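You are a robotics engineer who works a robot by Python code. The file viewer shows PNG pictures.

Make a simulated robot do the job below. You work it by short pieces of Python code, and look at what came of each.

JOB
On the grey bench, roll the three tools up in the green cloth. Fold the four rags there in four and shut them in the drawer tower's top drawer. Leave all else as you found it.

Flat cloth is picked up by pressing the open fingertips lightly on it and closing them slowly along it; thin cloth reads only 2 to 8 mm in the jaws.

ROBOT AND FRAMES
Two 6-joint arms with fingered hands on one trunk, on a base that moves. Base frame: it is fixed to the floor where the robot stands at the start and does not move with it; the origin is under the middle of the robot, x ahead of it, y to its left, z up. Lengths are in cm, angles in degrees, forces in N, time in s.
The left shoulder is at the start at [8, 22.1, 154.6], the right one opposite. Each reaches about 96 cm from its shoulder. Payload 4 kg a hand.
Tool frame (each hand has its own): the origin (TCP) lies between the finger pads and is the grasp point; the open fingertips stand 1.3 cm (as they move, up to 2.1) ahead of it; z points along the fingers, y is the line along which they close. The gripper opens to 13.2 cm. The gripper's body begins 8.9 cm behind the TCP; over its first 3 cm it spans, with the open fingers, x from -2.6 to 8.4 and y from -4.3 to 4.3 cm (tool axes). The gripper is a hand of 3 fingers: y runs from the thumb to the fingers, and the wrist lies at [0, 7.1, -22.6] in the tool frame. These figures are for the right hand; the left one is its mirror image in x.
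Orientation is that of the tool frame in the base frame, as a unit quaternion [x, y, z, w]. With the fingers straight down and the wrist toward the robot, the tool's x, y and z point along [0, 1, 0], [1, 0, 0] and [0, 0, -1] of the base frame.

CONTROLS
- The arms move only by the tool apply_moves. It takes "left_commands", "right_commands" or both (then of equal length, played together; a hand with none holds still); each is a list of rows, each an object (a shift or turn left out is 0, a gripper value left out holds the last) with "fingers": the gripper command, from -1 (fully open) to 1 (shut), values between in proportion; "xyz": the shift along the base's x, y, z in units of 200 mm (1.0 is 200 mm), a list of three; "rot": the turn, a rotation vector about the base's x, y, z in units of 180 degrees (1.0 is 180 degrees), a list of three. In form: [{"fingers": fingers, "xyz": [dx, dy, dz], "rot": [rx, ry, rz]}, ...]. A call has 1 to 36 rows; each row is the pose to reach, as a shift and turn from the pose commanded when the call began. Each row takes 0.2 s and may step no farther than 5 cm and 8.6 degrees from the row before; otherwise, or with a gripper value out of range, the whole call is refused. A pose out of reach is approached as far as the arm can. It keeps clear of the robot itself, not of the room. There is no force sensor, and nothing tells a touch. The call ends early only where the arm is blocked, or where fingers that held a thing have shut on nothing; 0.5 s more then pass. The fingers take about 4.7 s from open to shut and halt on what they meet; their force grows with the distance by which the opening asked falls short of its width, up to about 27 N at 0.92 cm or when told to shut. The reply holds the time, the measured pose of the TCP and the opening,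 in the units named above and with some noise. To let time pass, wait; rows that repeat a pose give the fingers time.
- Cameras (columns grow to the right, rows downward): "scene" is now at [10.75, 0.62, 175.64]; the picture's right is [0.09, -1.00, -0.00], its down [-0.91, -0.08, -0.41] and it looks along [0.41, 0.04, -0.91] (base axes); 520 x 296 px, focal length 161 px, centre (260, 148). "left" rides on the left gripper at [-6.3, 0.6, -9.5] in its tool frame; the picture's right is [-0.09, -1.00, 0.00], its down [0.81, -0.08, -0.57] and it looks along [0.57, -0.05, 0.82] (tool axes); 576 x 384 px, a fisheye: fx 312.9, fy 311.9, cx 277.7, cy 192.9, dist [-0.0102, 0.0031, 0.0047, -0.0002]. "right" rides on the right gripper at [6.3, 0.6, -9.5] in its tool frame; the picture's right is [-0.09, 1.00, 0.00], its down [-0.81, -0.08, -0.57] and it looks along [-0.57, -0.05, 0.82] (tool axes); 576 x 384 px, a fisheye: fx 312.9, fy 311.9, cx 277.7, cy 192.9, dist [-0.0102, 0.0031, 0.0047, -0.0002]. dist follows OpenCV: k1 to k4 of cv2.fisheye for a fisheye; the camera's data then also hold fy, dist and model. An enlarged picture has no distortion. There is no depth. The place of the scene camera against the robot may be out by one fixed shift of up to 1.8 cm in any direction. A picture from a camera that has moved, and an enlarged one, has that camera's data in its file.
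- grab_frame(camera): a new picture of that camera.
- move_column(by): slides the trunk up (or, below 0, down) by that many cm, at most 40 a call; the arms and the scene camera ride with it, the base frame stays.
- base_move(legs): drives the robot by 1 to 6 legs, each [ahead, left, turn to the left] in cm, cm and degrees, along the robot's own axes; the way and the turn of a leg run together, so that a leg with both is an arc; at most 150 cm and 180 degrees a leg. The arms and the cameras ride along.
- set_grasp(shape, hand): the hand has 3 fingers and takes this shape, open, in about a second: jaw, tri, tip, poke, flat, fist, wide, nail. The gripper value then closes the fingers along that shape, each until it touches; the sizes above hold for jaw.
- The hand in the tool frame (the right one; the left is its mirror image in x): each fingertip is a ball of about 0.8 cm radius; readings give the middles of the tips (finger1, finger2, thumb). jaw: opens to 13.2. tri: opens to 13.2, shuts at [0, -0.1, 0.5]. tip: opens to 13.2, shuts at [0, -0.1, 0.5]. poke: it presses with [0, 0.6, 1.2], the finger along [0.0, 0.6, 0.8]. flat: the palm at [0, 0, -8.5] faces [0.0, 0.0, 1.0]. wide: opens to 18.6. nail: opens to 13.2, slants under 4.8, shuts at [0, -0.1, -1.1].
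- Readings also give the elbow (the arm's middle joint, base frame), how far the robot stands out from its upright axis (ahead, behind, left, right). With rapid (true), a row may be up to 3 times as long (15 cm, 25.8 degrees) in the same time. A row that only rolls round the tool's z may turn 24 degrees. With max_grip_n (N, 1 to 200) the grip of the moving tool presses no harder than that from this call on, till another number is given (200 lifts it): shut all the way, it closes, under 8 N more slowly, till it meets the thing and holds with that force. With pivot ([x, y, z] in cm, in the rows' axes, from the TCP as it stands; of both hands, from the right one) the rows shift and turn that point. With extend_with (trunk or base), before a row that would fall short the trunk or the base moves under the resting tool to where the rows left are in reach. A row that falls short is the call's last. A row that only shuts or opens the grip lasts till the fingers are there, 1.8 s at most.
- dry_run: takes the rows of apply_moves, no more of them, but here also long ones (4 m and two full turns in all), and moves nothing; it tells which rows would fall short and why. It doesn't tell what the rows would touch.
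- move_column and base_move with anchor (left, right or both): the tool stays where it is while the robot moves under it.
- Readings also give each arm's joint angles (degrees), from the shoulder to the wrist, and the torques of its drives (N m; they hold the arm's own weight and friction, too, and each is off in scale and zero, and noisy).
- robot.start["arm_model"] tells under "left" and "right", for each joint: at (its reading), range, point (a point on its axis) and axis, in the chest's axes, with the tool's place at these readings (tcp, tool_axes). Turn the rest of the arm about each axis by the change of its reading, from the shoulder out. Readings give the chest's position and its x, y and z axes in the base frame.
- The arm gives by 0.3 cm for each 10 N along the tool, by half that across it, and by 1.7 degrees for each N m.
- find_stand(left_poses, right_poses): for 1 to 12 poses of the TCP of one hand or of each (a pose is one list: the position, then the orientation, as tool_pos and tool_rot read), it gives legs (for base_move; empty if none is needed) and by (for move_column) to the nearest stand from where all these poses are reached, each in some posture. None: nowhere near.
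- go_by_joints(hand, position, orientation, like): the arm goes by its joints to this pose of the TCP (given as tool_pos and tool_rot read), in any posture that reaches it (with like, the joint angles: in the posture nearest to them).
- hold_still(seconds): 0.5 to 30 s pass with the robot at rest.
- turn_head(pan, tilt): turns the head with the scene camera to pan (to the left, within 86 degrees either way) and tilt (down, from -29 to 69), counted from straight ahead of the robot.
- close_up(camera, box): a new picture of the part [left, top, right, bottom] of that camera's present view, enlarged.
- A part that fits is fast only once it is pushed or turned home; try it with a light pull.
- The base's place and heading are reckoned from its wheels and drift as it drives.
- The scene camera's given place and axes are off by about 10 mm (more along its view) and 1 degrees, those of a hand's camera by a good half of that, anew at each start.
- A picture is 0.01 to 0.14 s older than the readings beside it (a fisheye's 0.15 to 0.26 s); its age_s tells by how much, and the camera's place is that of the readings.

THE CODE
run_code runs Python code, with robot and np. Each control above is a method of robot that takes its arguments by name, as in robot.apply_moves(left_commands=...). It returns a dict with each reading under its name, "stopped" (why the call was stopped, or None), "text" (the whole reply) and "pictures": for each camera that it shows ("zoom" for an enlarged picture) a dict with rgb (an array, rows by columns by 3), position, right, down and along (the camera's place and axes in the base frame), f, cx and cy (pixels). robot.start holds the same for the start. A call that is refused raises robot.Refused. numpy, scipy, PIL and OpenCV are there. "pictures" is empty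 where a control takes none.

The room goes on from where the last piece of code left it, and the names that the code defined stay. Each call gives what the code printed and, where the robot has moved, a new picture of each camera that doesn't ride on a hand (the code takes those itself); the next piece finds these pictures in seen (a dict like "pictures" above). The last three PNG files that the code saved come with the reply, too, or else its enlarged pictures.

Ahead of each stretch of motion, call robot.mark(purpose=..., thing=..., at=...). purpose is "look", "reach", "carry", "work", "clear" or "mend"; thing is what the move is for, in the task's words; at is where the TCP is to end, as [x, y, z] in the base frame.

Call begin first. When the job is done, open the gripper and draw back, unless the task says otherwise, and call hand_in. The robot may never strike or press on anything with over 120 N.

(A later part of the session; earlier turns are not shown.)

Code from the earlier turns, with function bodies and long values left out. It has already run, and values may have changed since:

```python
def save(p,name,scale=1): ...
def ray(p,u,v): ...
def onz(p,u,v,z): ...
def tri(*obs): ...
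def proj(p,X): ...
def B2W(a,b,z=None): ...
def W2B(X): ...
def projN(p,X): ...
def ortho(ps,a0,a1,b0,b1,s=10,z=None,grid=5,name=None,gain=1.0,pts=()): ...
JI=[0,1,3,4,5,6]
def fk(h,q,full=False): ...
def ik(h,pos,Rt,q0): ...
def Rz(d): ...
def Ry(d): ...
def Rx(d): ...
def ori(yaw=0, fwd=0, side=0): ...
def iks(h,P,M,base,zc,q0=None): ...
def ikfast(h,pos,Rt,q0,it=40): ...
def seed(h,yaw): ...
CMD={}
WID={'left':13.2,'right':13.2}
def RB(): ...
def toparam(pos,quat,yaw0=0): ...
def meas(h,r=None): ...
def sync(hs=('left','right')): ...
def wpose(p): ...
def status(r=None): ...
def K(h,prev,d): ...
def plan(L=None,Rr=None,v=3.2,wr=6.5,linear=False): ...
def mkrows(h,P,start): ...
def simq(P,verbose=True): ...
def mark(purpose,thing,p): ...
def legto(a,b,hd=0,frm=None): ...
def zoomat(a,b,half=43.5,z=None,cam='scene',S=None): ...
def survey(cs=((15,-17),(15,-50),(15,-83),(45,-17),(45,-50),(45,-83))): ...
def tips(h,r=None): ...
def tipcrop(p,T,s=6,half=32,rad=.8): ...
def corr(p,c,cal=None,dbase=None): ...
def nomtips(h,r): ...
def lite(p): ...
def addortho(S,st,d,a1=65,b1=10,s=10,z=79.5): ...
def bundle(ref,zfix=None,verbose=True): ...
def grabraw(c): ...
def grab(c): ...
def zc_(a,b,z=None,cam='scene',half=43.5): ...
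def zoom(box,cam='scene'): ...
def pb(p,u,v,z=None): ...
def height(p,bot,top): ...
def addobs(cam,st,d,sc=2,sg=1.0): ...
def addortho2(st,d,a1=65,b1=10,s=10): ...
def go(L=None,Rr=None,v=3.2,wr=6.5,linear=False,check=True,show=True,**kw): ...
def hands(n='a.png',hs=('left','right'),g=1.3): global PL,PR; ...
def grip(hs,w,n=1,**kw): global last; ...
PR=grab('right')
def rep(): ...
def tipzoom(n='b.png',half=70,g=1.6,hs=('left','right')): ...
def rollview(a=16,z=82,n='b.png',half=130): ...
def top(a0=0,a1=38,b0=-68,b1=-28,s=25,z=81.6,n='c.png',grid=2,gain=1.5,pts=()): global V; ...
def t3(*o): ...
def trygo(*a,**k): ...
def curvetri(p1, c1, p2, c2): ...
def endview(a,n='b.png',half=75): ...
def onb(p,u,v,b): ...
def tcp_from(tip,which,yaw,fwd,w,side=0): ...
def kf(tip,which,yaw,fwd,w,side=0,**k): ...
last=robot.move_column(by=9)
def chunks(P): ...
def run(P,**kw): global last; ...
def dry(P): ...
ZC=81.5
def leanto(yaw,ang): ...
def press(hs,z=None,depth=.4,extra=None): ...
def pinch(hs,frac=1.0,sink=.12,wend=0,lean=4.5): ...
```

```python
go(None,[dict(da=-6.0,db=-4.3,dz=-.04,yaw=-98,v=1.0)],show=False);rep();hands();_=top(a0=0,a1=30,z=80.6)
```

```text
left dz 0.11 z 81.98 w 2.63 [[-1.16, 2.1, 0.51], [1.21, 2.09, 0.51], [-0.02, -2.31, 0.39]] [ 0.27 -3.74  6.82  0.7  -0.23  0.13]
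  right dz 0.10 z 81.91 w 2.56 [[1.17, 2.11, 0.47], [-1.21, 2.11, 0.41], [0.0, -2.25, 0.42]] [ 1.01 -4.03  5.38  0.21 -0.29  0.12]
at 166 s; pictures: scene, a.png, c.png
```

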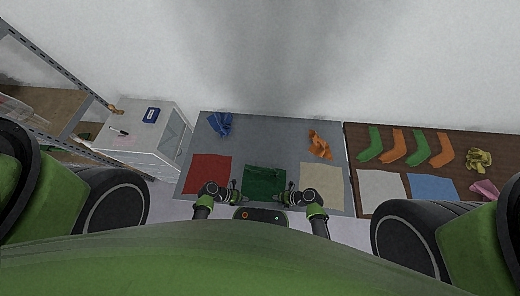

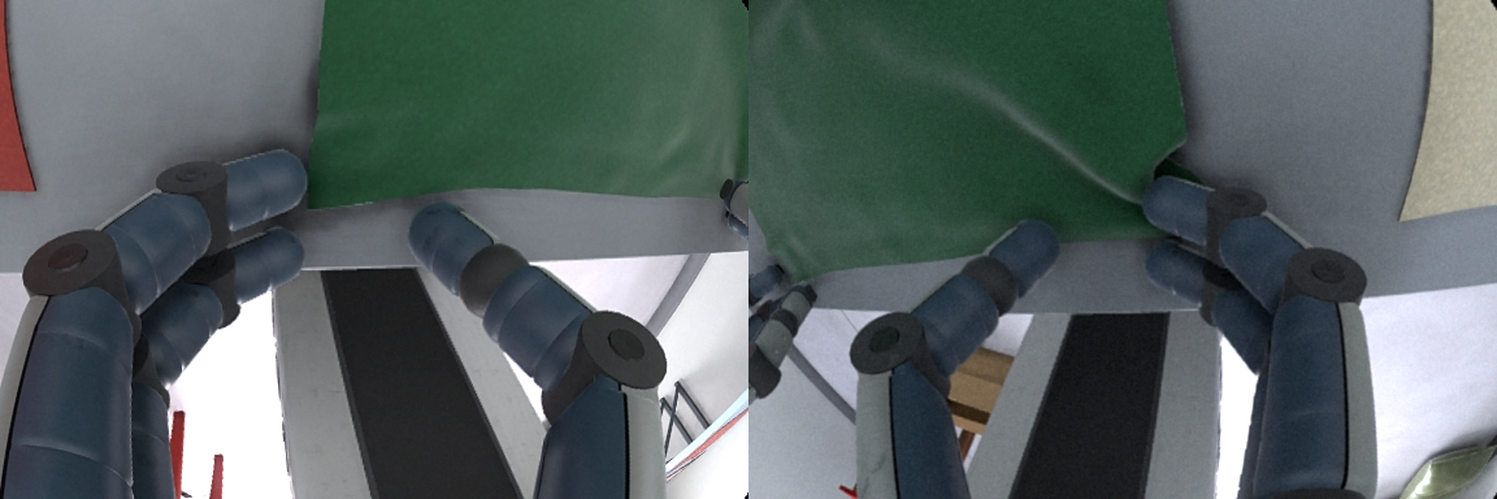

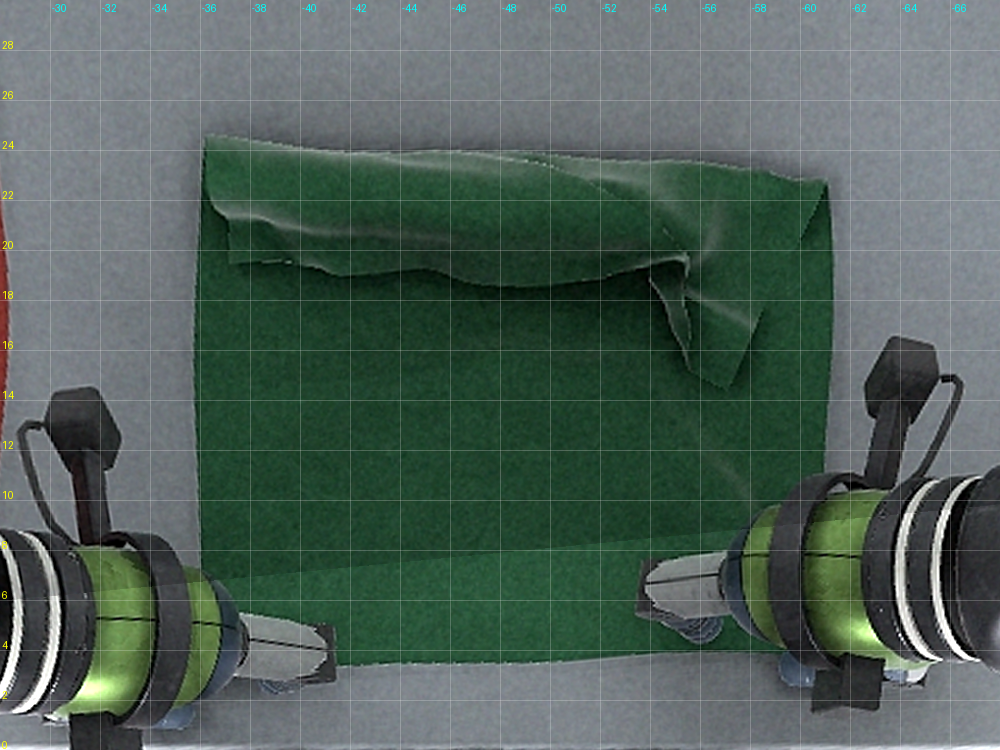

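```python
def press(hs,z=None,depth=.4,extra=None,lean=2.5):
    z=ZC if z is None else z;ks={}
    for h in hs: ks[h]=[{**dict(z=z-depth,v=.7),**leanto(CMD[h][3],lean),**((extra or {}).get(h,{}))}]
    go(ks.get('left'),ks.get('right'),show=False,check=False);rep()
def pinch(hs,frac=1.0,sink=.15,l1=5.5,l2=9):
    ks={};w0=max(WID[h] for h in hs);n=int(np.ceil((w0-.8-1.0)/.32))
    for h in hs:
        yaw=CMD[h][3];u=-frac*np.array([np.cos(np.radians(yaw)),np.sin(np.radians(yaw))]);d0=u*.4;d1=u*(WID[h]-1.8)/2;d2=u*.3
        ks[h]=[dict(da=d0[0],db=d0[1],dz=-sink*.6,w=WID[h]-.8,n=3,**leanto(yaw,min(l1,l1*5/(WID[h]+1)))),dict(da=d1[0],db=d1[1],dz=-sink*.4,w=1.0,n=n,**leanto(yaw,l2)),dict(da=d2[0],db=d2[1],w=0,n=3),dict(n=1)]
    go(ks.get('left'),ks.get('right'),show=False,check=False,linear=True);rep()
mark('work','the green cloth, pinch the near hem',[5,-55,81.1])
go([dict(z=83,da=.6,db=.2,side=-6,w=3.3),dict(a=4.9,b=-39.8,z=82.6,yaw=90,side=2,fwd=0,w=4)],[dict(z=83,da=.4,side=6,w=3.3),dict(a=5.3,b=-56.8,z=82.6,yaw=-90,side=-2,fwd=0,w=4)],v=1.5,show=False)
hands();print('corner L',pb(PL,310/1.3,208/1.3,80.25))
```

```text
corner L [  4.1  -38.21  80.25]
at 167 s; pictures: scene, a.png
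```

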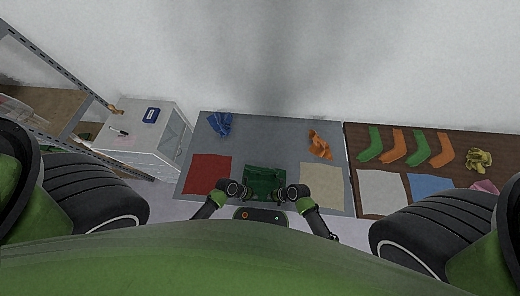

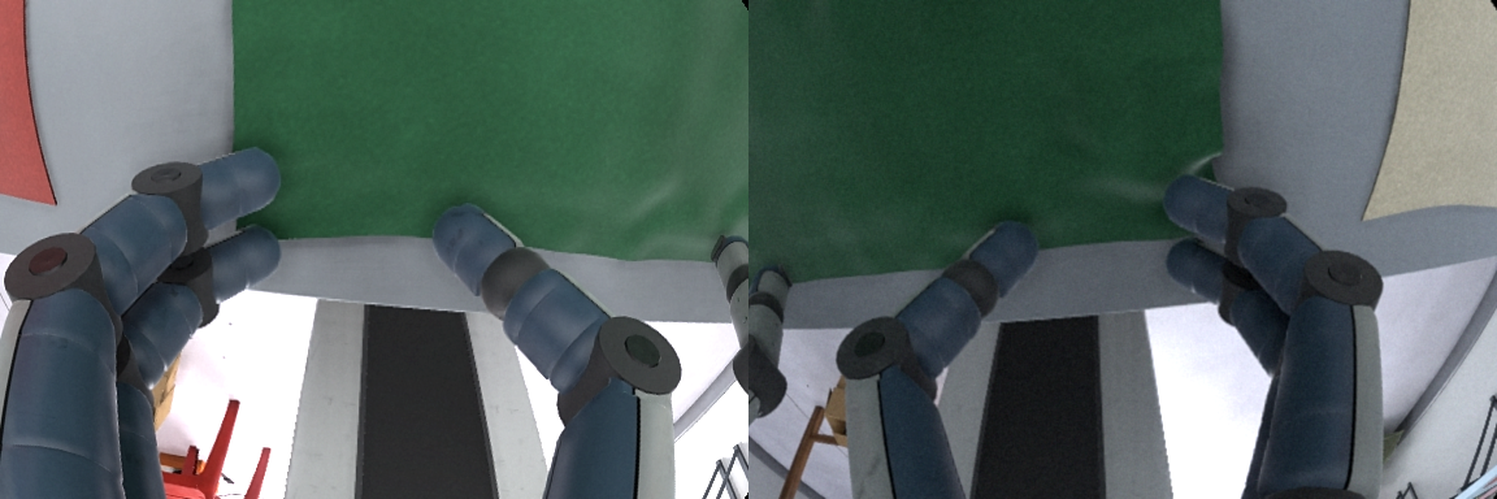

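```python
print(pb(PL,237/1.3,238/1.3,80.25),pb(PL,400/1.3,237/1.3,80.25),pb(PR,(1160-749)/1.3,240/1.3,80.25),pb(PR,(1221-749)/1.3,120/1.3,80.25))
press(('left','right'),extra={'left':dict(a=5.2,b=-39.7),'right':dict(a=5.6,b=-56.8)})
pinch(('left','right'));tipzoom('b.png',half=90);hands()
```

```text
[  2.67 -35.7   80.25] [  3.36 -41.18  80.25] [  3.93 -58.57  80.25] [  8.43 -60.73  80.25]
  left dz 0.44 z 81.54 w 3.95 [[-1.24, 2.82, 0.56], [1.19, 2.73, 0.49], [0.07, -2.88, 0.41]] [ 0.81 -2.57  4.35 -0.18  0.11  0.09]
  right dz 0.45 z 81.55 w 3.92 [[1.23, 2.82, 0.5], [-1.21, 2.89, 0.41], [0.0, -2.79, 0.37]] [ 1.11 -1.69  3.43 -0.56  0.42 -0.06]
  left dz 0.17 z 81.12 w 0.16 [[-1.18, 0.18, 0.12], [1.26, 0.33, 0.23], [0.07, 0.01, -0.07]] [ 0.6  -0.22  6.37  0.44  0.23  0.11]
  right dz 0.19 z 81.14 w 0.28 [[1.18, 0.26, 0.23], [-1.22, 0.33, 0.2], [-0.08, -0.04, -0.13]] [ 0.87 -1.03  5.77  0.34  0.15  0.08]
at 172 s; pictures: scene, b.png, a.png
```

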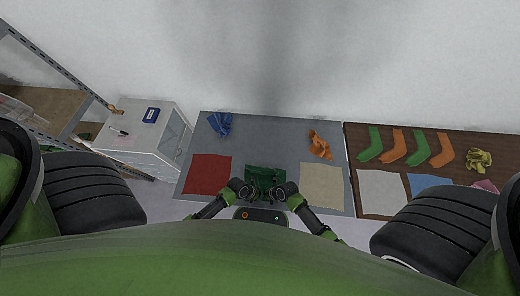

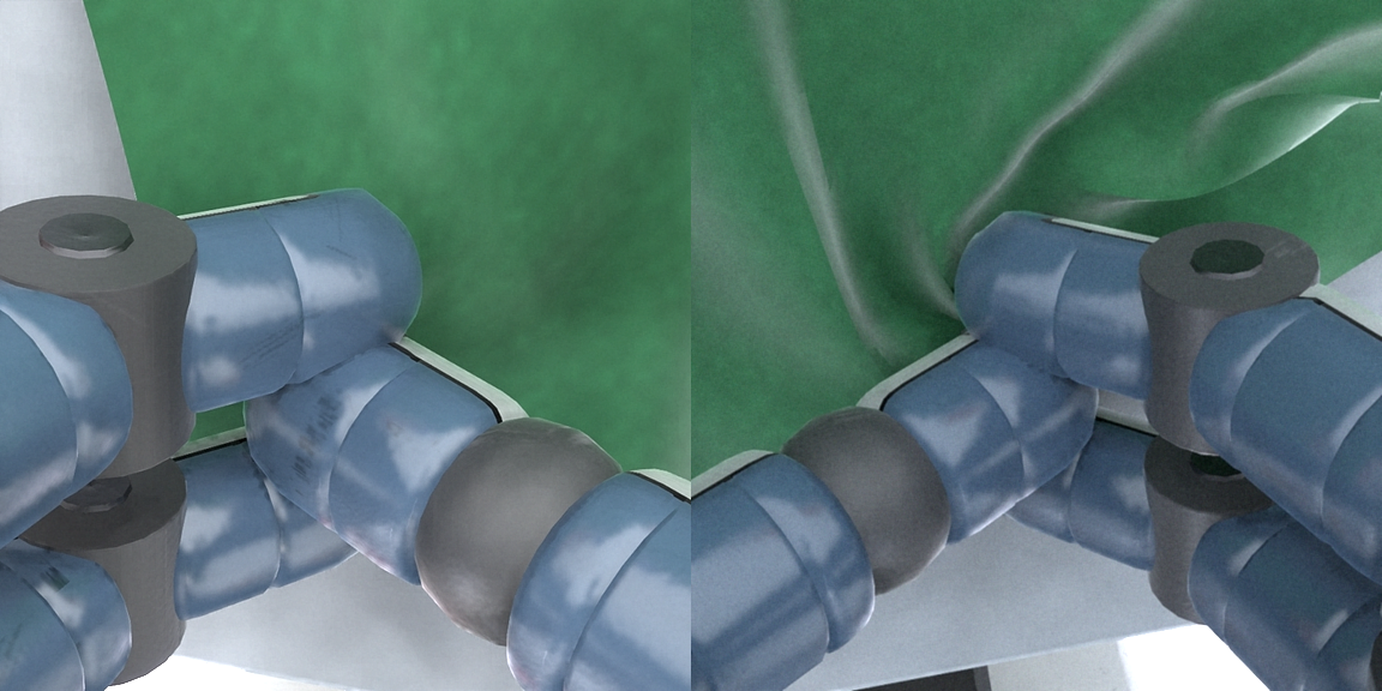

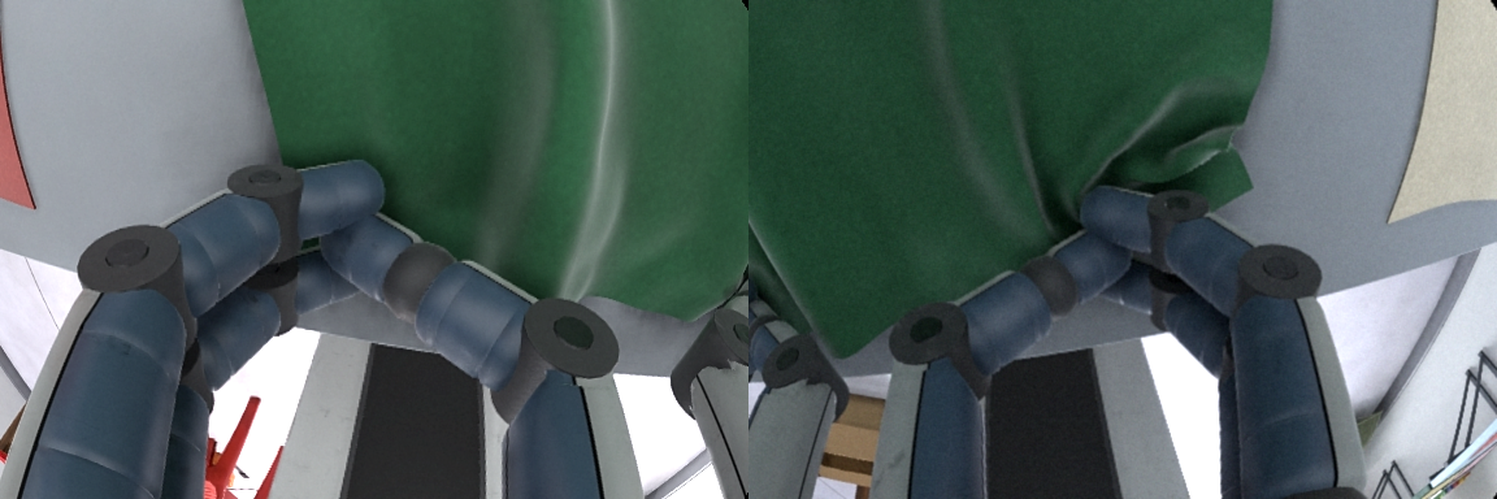

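```python
status();print('left edge',[pb(PL,u/1.3,v/1.3,80.3) for u,v in [(283,163),(262,80),(243,0)]])
print('right corner',[pb(PR,(u-749)/1.3,v/1.3,80.3) for u,v in [(1252,187),(1240,130),(1270,0)]])
print([W2B(t) for t in tips('left')],[W2B(t) for t in tips('right')])
_=top(a0=0,a1=30,z=80.6)
p=grab('right');z_=zc_(5,-42,81,'right',45);p2=zc_(5,-54,81,'left',45);save(np.hstack([p2['rgb'],z_['rgb']]).astype(float).__mul__(1.7).clip(0,255),'a.png',1.2)
```

```text
left at [  5.24 -41.46  81.12  89.95   0.11   8.92] cmd [  5.2  -41.5   80.95  90.     0.     9.  ] w 0.16 q [-40, -27, 102, 28, -57, 118]
right at [  5.68 -54.98  81.14 -89.85   0.27  -8.86] cmd [  5.6  -55.    80.95 -90.     0.    -9.  ] w 0.28 q [-39, -27, 102, 28, -58, 117]
t 171.9 base [-17.04 -48.13] 0.0 chest z 152.05 stopped None
left edge [array([  6.51, -39.2 ,  80.3 ]), array([  8.71, -38.61,  80.3 ]), array([ 10.74, -38.05,  80.3 ])]
right corner [array([  6.65, -59.98,  80.3 ]), array([  8.7 , -59.41,  80.3 ]), array([ 12.75, -60.37,  80.3 ])]
[array([  6.42, -41.26,  81.03]), array([  3.98, -41.09,  80.94]), array([  5.17, -41.46,  81.19])] [array([  6.86, -55.27,  80.96]), array([  4.46, -55.34,  80.99]), array([  5.6 , -54.92,  81.26])]
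at 172 s; pictures: c.png, a.png
```

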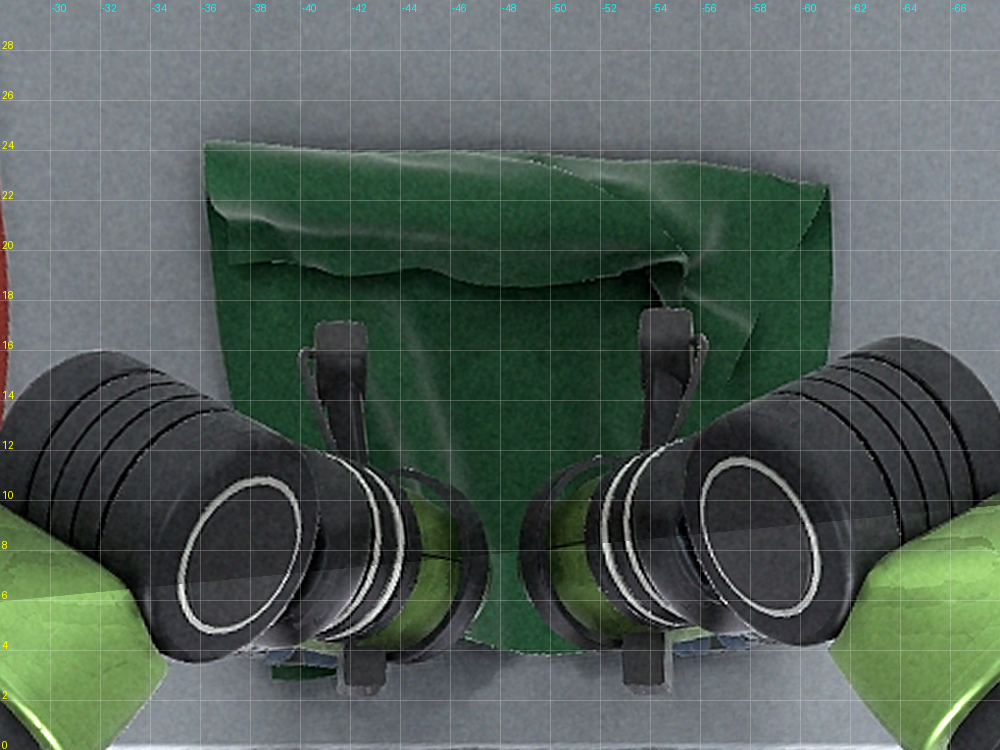

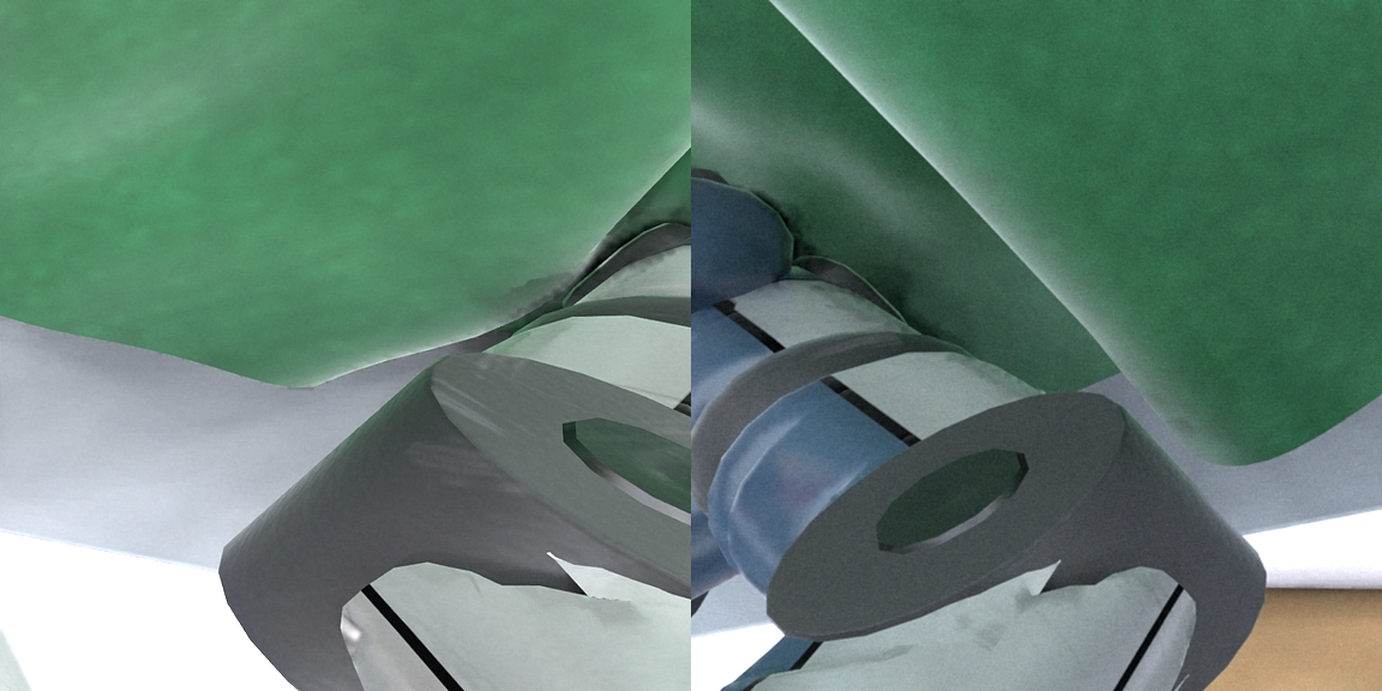

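```python
def rep2(hs=('left','right')):
    for h in hs:
        m=meas(h);T=np.array([W2B(t) for t in tips(h)]);print(' ',h,'d',(m-CMD[h]),'w',last[h+'_grip_width'],'tip y',[t[1] for t in last[h+'_fingertips']],'z',[t[2] for t in last[h+'_fingertips']],'heights',T[:,2]-80,'tq',np.array(last[h+'_joint torques'])[JI][2:])
mark('mend','the green cloth, regrip the near hem',[5.4,-39,81.1])
go([dict(w=1.2,db=.5,z=81.15,side=3,n=4),dict(w=5,b=-39.2,z=81.3,side=0,n=10)],[dict(w=1.2,db=-.5,z=81.15,side=-3,n=4),dict(w=5,b=-56.6,z=81.3,side=0,n=10)],linear=True,show=False,check=False)
rep2();hands()
```

```text
left d [-0.04 -0.    0.13  0.23  0.23 -0.03] w 5.27 tip y [3.27, 3.24, -3.64] z [0.5, 0.47, 0.43] heights [0.93 0.95 1.  ] tq [ 6.42  0.1  -0.06  0.15]
  right d [ 0.05  0.02  0.15  0.23 -0.    0.  ] w 4.98 tip y [2.99, 2.9, -3.65] z [0.34, 0.41, 0.34] heights [1.11 1.04 1.11] tq [ 5.93  0.13 -0.02  0.06]
at 176 s; pictures: scene, a.png
```

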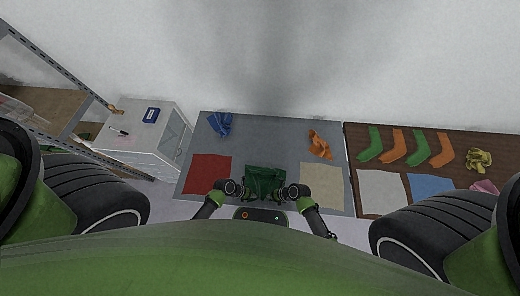

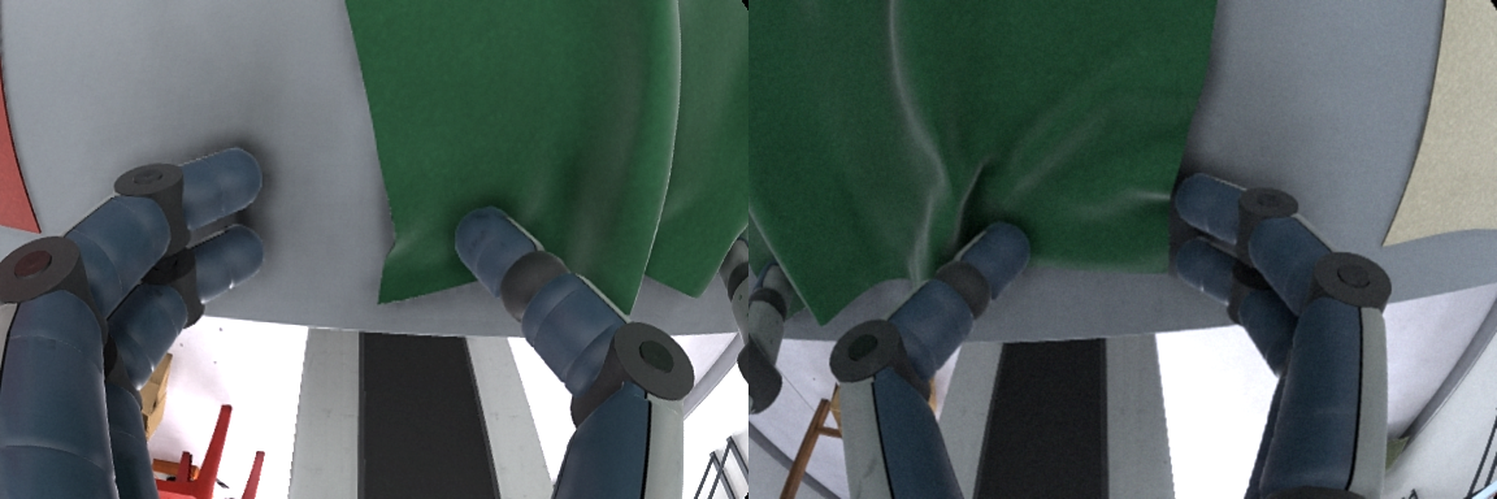

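```python
go([dict(z=81.1,side=1,n=2)],[dict(z=81.1,side=-1,n=2)],show=False,check=False);rep2()
ims=[]
for w,dl in ((3.7,.45),(2.4,.45),(1.2,.4)):
    go([dict(w=w,db=dl,n=4)],[dict(w=w,n=4)],linear=True,show=False,check=False);print(w);rep2()
    ims.append(np.hstack([grab('left')['rgb'][60:290,100:480],grab('right')['rgb'][60:290,100:480]]))
save(np.vstack(ims).astype(float).__mul__(1.6).clip(0,255),'a.png',1.6)
```

```text
left d [-0.04 -0.1   0.34  0.23  0.2  -0.45] w 4.96 tip y [3.27, 3.24, -3.39] z [0.5, 0.47, 0.37] heights [0.98 1.   1.04] tq [ 4.96 -0.17 -0.08  0.09]
  right d [0.09 0.03 0.39 0.23 0.16 0.51] w 5.06 tip y [3.38, 3.39, -3.52] z [0.52, 0.51, 0.43] heights [1.   1.01 1.03] tq [ 3.57 -0.26  0.01  0.03]
3.7
  left d [ 0.02  0.02  0.36  0.23  0.22 -0.34] w 3.55 tip y [2.63, 2.64, -2.73] z [0.57, 0.63, 0.35] heights [0.92 0.86 1.08] tq [4.97 0.38 0.02 0.07]
  right d [0.1  0.03 0.26 0.23 0.22 0.16] w 2.41 tip y [1.79, 1.67, -1.72] z [0.42, 0.41, 0.14] heights [0.97 0.97 1.19] tq [ 5.08  0.2  -0.02  0.13]
2.4
  left d [-0.    0.02  0.28  0.23  0.25 -0.11] w 2.15 tip y [1.79, 1.77, -1.71] z [0.53, 0.49, 0.25] heights [0.88 0.91 1.1 ] tq [ 5.7   0.41 -0.06  0.09]
  right d [ 0.09 -0.01  0.17  0.23  0.09  0.06] w 2.01 tip y [1.41, 1.42, -1.18] z [0.2, 0.27, 0.1] heights [1.09 1.02 1.15] tq [5.58 0.2  0.05 0.07]
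1.2
  left d [ 0.02  0.01  0.26  0.23  0.25 -0.11] w 1.24 tip y [1.48, 1.24, -1.19] z [0.43, 0.52, 0.33] heights [0.96 0.85 1.01] tq [ 5.36  0.26 -0.06  0.13]
  right d [ 0.08 -0.01  0.13  0.23  0.2   0.04] w 0.9 tip y [0.81, 0.64, -0.5] z [0.36, 0.29, 0.09] heights [0.89 0.95 1.13] tq [ 6.02  0.34 -0.06  0.14]
at 182 s; pictures: scene, a.png
```

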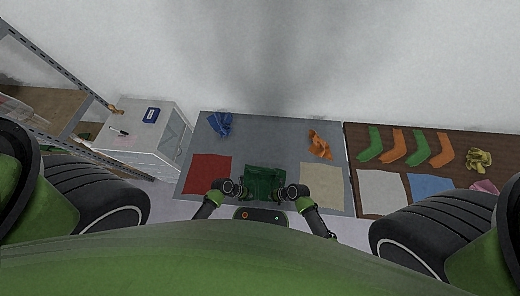

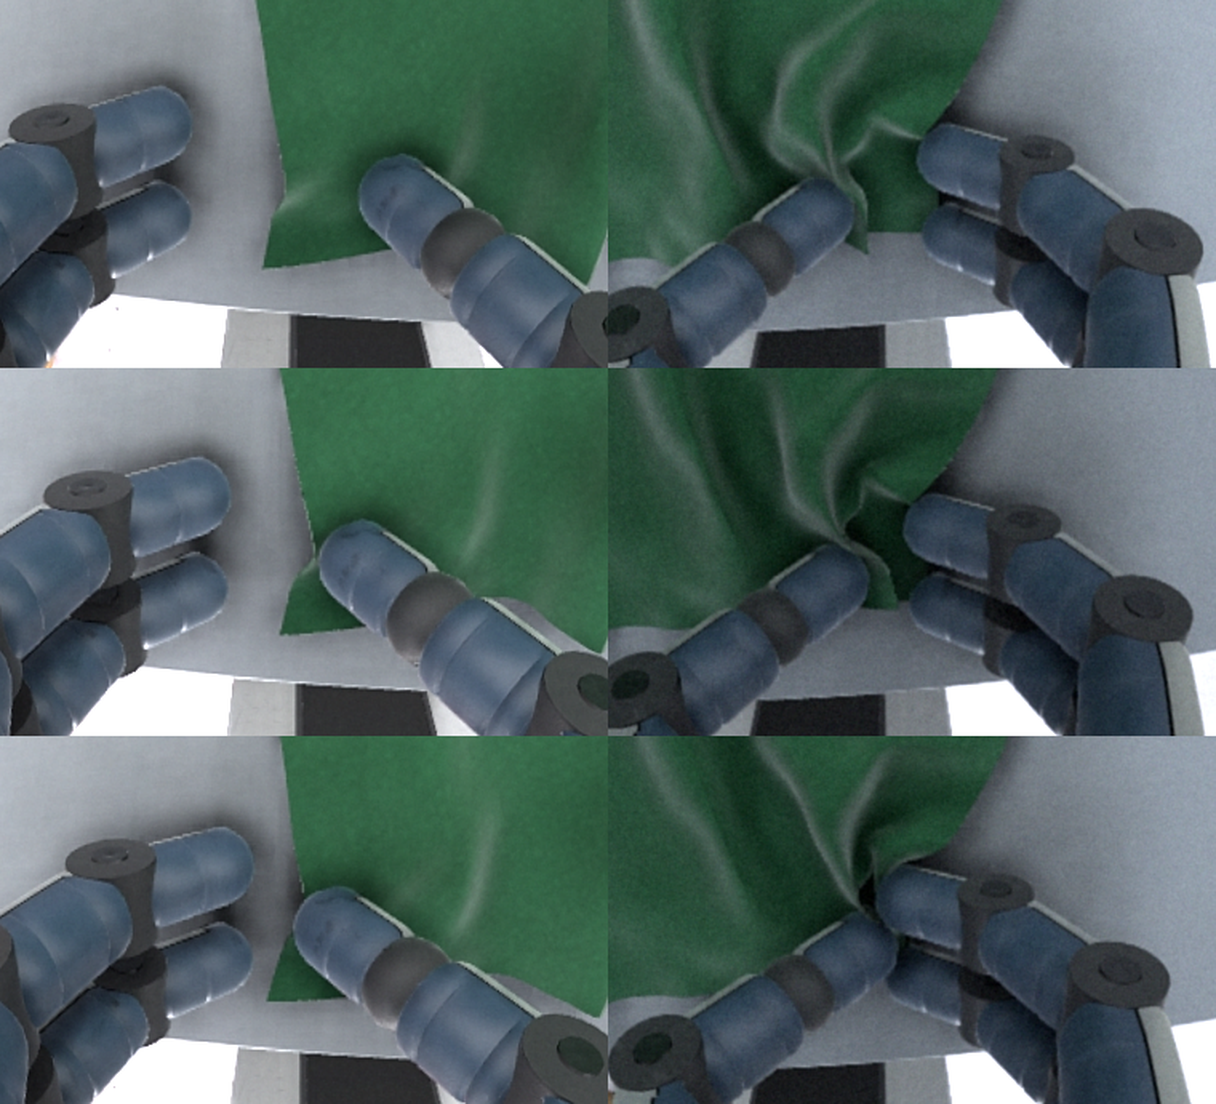

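```python
go(None,[dict(w=0,z=81.0,side=-3,n=3),dict(n=1)],linear=True,show=False,check=False);rep2(('right',));tipzoom('b.png',half=90)
PL=grab('left');print([pb(PL,u/1.6+100,(v-736)/1.6+60,80.25) for u,v in [(267,1001),(284,740),(345,997)]])
```

```text
right d [ 0.07 -0.04  0.18  0.12  0.1  -0.14] w 0.63 tip y [0.53, 0.61, -0.27] z [0.31, 0.32, 0.03] heights [0.9  0.89 1.14] tq [5.76 0.29 0.05 0.14]
[array([  2.13, -37.83,  80.25]), array([  8.83, -37.62,  80.25]), array([  2.48, -39.84,  80.25])]
at 183 s; pictures: scene, b.png
```

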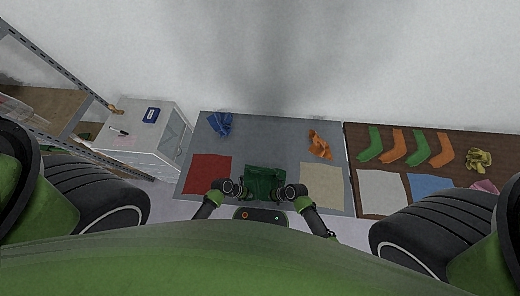

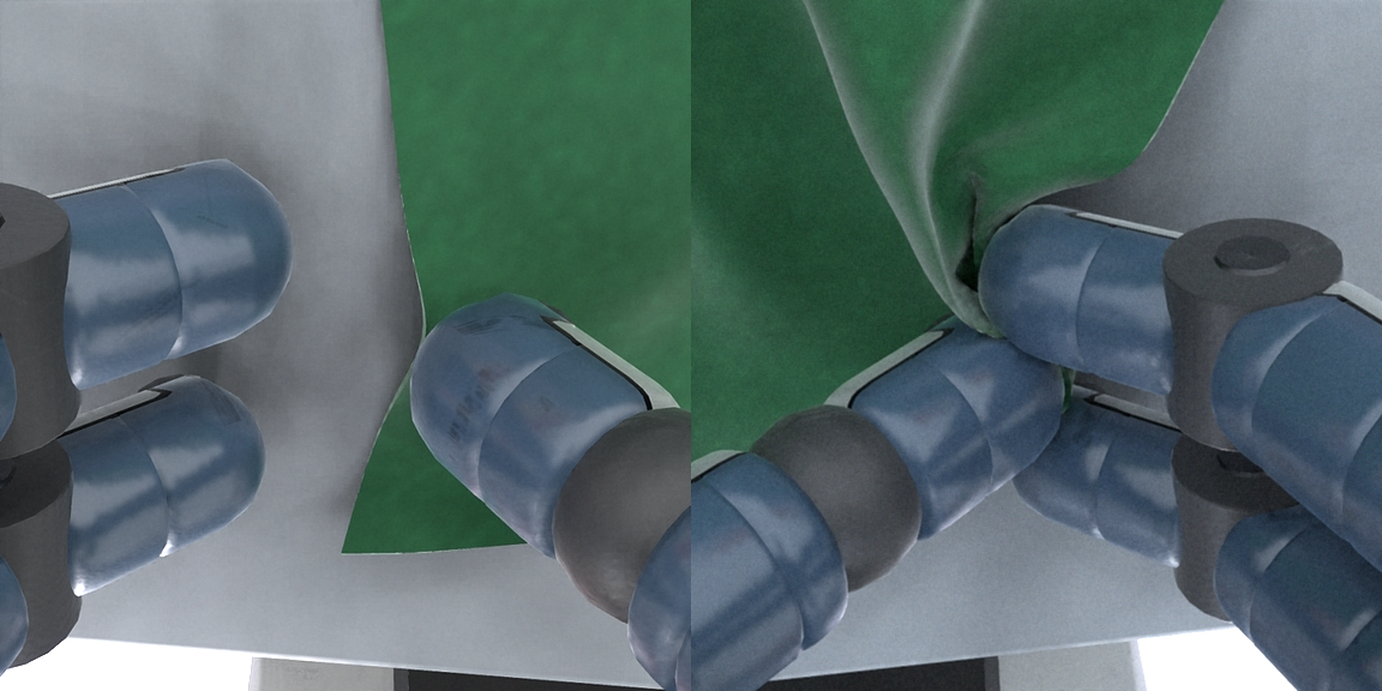

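```python
status()
import inspect
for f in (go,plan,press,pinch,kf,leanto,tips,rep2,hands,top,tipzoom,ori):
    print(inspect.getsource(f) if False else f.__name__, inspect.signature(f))
top(-2,34,-66,-30,s=24,z=80.3,n='a')
hands('b')
```

```text
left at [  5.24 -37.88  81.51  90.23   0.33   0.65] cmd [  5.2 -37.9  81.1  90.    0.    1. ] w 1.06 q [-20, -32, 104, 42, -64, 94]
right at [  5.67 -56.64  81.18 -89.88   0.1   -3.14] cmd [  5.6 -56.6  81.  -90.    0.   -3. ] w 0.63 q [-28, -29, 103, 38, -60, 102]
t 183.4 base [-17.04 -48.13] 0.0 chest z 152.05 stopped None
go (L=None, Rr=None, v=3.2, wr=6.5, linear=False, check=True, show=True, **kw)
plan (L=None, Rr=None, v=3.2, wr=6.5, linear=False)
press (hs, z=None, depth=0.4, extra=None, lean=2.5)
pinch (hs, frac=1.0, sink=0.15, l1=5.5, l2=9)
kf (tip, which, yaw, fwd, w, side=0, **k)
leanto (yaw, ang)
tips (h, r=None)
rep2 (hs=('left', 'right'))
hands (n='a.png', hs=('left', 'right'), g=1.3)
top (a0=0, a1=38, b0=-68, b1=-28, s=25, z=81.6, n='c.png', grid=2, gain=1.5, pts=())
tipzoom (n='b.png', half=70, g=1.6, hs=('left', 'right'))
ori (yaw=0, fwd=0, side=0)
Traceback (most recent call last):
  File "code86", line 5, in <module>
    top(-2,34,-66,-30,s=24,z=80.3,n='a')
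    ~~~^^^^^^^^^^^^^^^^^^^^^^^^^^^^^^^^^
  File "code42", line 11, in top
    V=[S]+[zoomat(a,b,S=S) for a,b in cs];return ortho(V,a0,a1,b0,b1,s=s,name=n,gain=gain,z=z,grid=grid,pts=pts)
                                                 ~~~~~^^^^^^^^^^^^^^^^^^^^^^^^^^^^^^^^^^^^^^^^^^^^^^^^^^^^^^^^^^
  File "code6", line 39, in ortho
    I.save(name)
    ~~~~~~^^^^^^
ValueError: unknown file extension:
at 183 s; pictures: 621_zoom.png, 623_zoom.png
```

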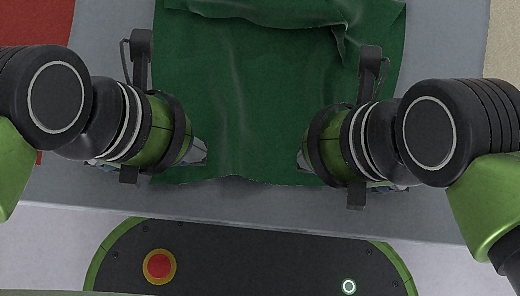

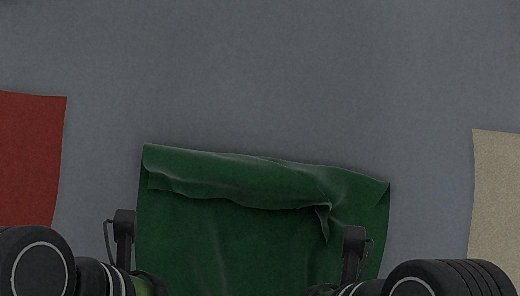

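```python
top(-2,34,-66,-30,s=24,z=80.3,n='a.png')
hands('b.png')
for h in ('left','right'): print(h,tips(h))
rep2()
```

```text
left [[ 63.65 -83.94  81.1 ]
 [ 61.32 -84.62  80.97]
 [ 63.37 -87.2   81.12]]
right [[  70.39 -103.61   80.9 ]
 [  68.14 -104.41   80.89]
 [  68.98 -103.21   81.14]]
  left d [ 0.04  0.02  0.41  0.23  0.33 -0.35] w 1.06 tip y [1.48, 1.54, -1.54] z [0.43, 0.55, 0.37] heights [1.1  0.97 1.12] tq [4.04 0.24 0.14 0.03]
  right d [ 0.07 -0.04  0.18  0.12  0.1  -0.14] w 0.63 tip y [0.53, 0.61, -0.27] z [0.31, 0.32, 0.03] heights [0.9  0.89 1.14] tq [5.76 0.29 0.05 0.14]
at 183 s; pictures: a.png, b.png
```

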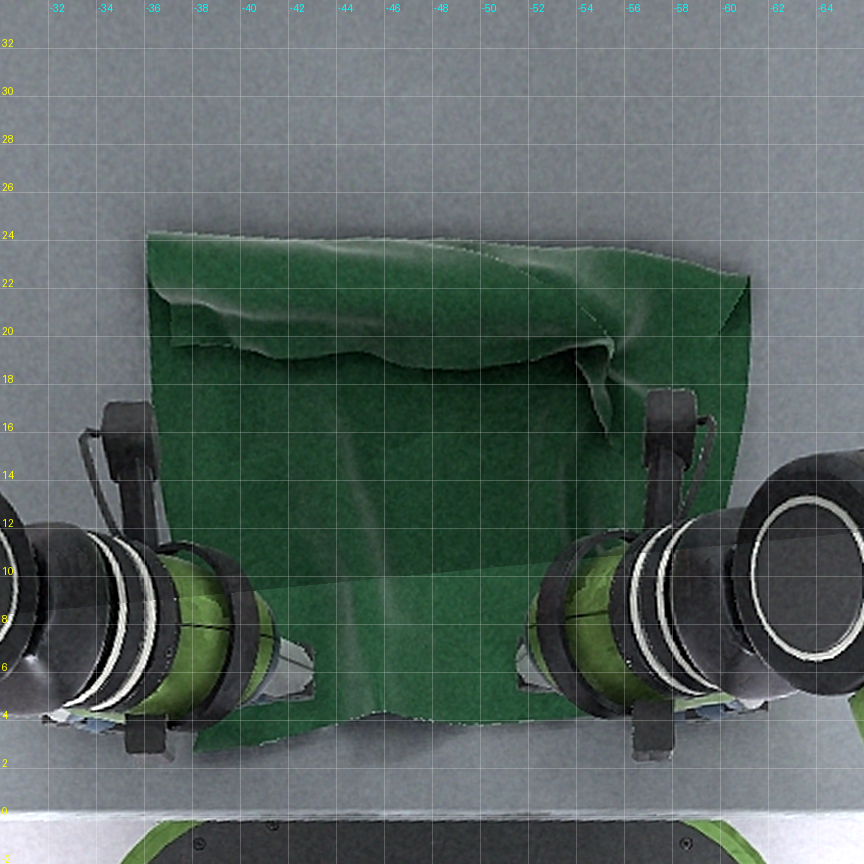

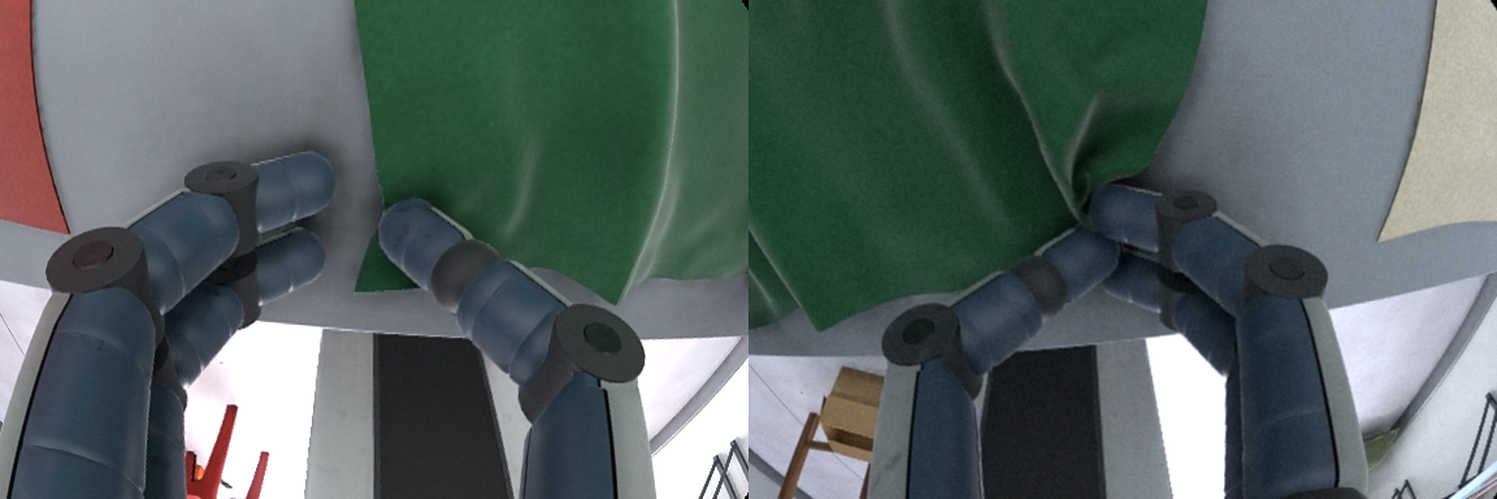

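```python
mark('mend','green cloth',[5.1,-42.0,83.2])
go([dict(z=82.6,w=1.6,side=0),dict(a=5.1,b=-42.0,z=83.4,yaw=97,w=4.4)],None,v=1.6)
hands('b.png',hs=('left',))
print(np.array([W2B(t) for t in tips('left')]))
```

```text
left at [  5.05 -42.    83.48  97.    -0.24  -0.09] cmd [  5.1 -42.   83.4  97.    0.    0. ] w 4.24 q [-34, -31, 107, 37, -54, 114]
right at [  5.69 -56.63  81.18 -89.88  -0.03  -3.24] cmd [  5.6 -56.6  81.  -90.    0.   -3. ] w 0.63 q [-28, -29, 103, 38, -60, 102]
t 185.2 base [-17.04 -48.13] 0.0 chest z 152.05 stopped None
[[  5.89 -39.02  82.99]
 [  3.42 -39.24  82.9 ]
 [  5.36 -45.12  83.03]]
at 185 s; pictures: scene, b.png
```

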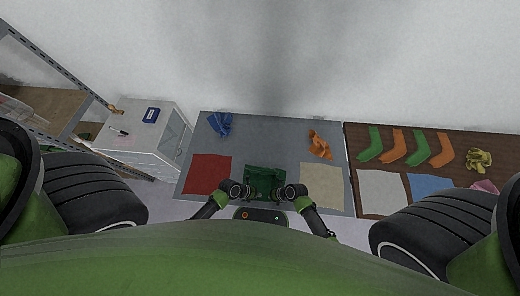

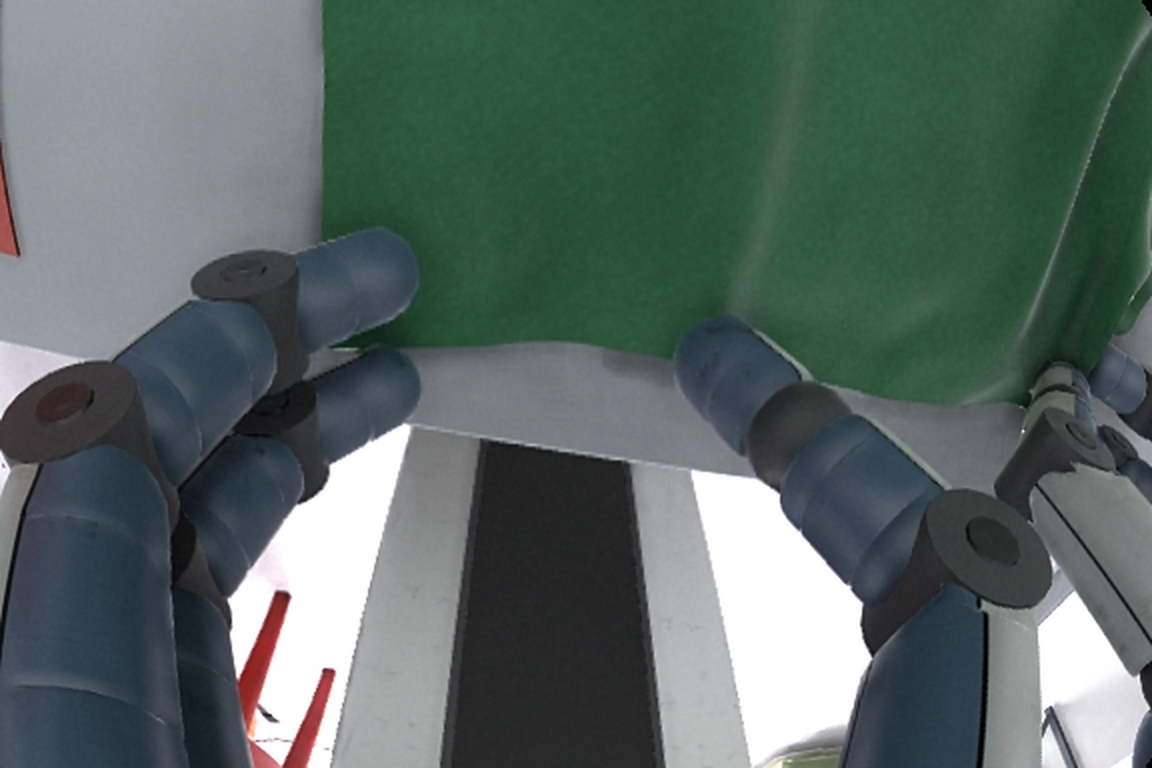

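```python
for u,v in [(325,350),(322,200),(322,50),(420,347),(560,342),(660,357),(900,402),(1000,403),(745,290),(800,50)]:
    print((u,v),pb(PL,u/2,v/2,80.25).round(2))
```

```text
(325, 350) [  2.14 -37.22  80.25]
(322, 200) [  5.85 -37.03  80.25]
(322, 50) [  8.96 -36.74  80.25]
(420, 347) [  2.69 -39.48  80.25]
(560, 342) [  3.48 -42.55  80.25]
(660, 357) [  3.58 -44.85  80.25]
(900, 402) [  3.73 -51.74  80.25]
(1000, 403) [  4.45 -55.4   80.25]
(745, 290) [  5.67 -46.18  80.25]
(800, 50) [ 10.92 -45.55  80.25]
at 185 s; pictures: none, as the robot has not moved
```

```python
mark('reach','green cloth',[5.1,-41.2,81.1])
go([dict(b=-41.2,z=82.0,**leanto(97,1.3),v=1.0),dict(z=81.1,v=.6)],None,show=False,check=False);rep2(['left'])
go([dict(w=2.9,n=5,dz=-.05,db=0.0,**leanto(97,2.0))],None,show=False,check=False,linear=True);rep2(['left'])
hands('b.png',hs=('left',))
```

```text
left d [ 0.02 -0.06  0.36 -0.12 -0.1  -0.35] w 4.35 tip y [2.86, 2.94, -3.04] z [0.48, 0.46, 0.38] heights [1.03 1.05 1.03] tq [ 4.78 -0.12  0.19 -0.01]
  left d [ 0.02 -0.02  0.43 -0.    0.04 -0.47] w 2.81 tip y [2.24, 2.31, -2.18] z [0.55, 0.61, 0.38] heights [0.99 0.93 1.04] tq [4.65 0.32 0.11 0.08]
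at 188 s; pictures: scene, b.png
```

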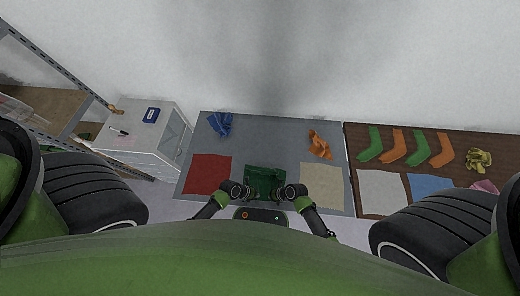

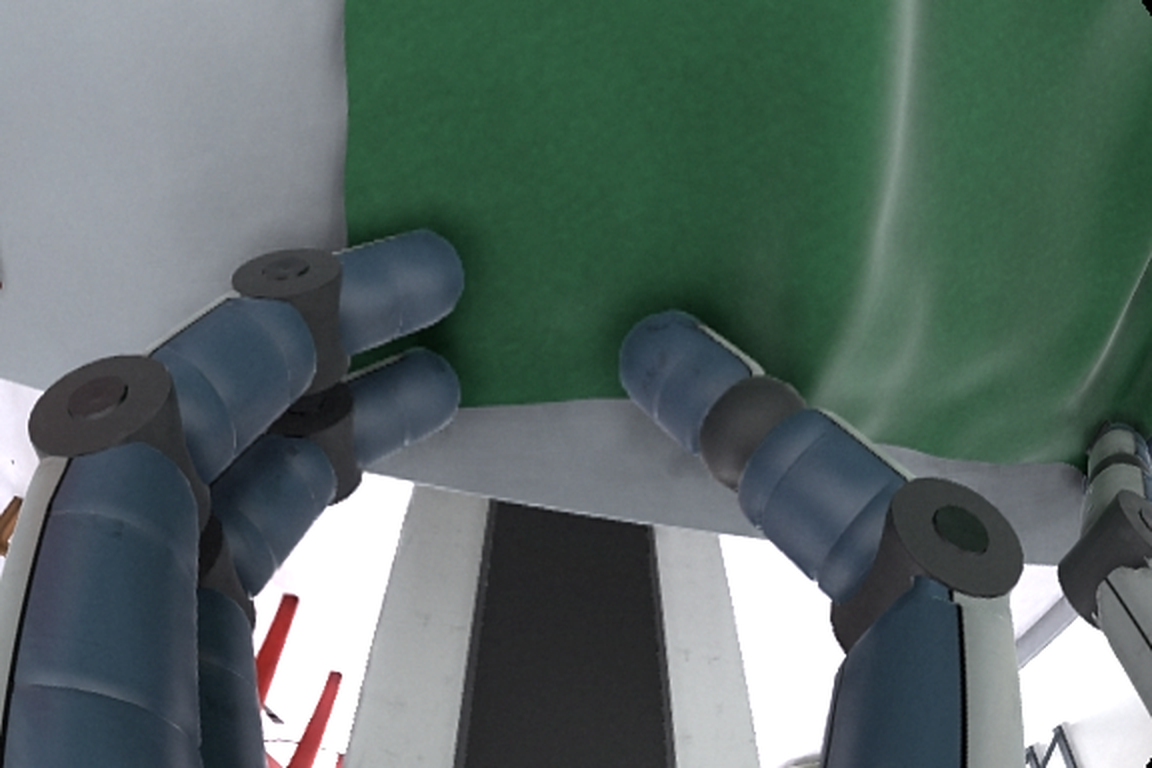

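```python
mark('mend','green cloth',[5.3,-43.6,81.1])
u=np.array([np.cos(np.radians(97)),np.sin(np.radians(97))])
def leanw(yaw,w,delta): return leanto(yaw,np.degrees(np.arcsin(delta/(w+1.7))))
go([dict(z=81.25,**leanto(97,-2.5),n=2),dict(w=4.7,da=.6*u[0],db=.6*u[1],n=5),dict(z=81.08,**leanw(97,4.7,.28),n=2)],[dict(side=0,n=2),dict(side=2,n=5),dict(n=2)],show=False,check=False,linear=True);rep2()
s=1.3*(4.7-3.1)/2+.2
go([dict(w=3.1,n=5,da=-s*u[0],db=-s*u[1],dz=-.08,**leanw(97,3.1,.30))],None,show=False,check=False,linear=True);rep2(['left'])
hands('b.png',hs=('left',))
```

```text
left d [ 0.06 -0.17  0.36 -0.    0.37 -0.54] w 4.3 tip y [3.02, 2.96, -2.82] z [0.46, 0.56, 0.36] heights [1.09 0.97 0.99] tq [ 4.53 -0.55 -0.2   0.16]
  right d [ 0.08  0.    0.21  0.12 -0.06 -0.14] w 0.64 tip y [0.49, 0.61, -0.27] z [0.32, 0.32, 0.03] heights [0.87 0.87 1.19] tq [5.72 0.11 0.07 0.15]
  left d [ 0.02  0.01  0.2  -0.01  0.18 -0.08] w 2.11 tip y [1.36, 1.48, -1.08] z [0.3, 0.3, 0.11] heights [0.99 0.99 1.02] tq [ 5.74  0.08 -0.03  0.16]
at 193 s; pictures: scene, b.png
```

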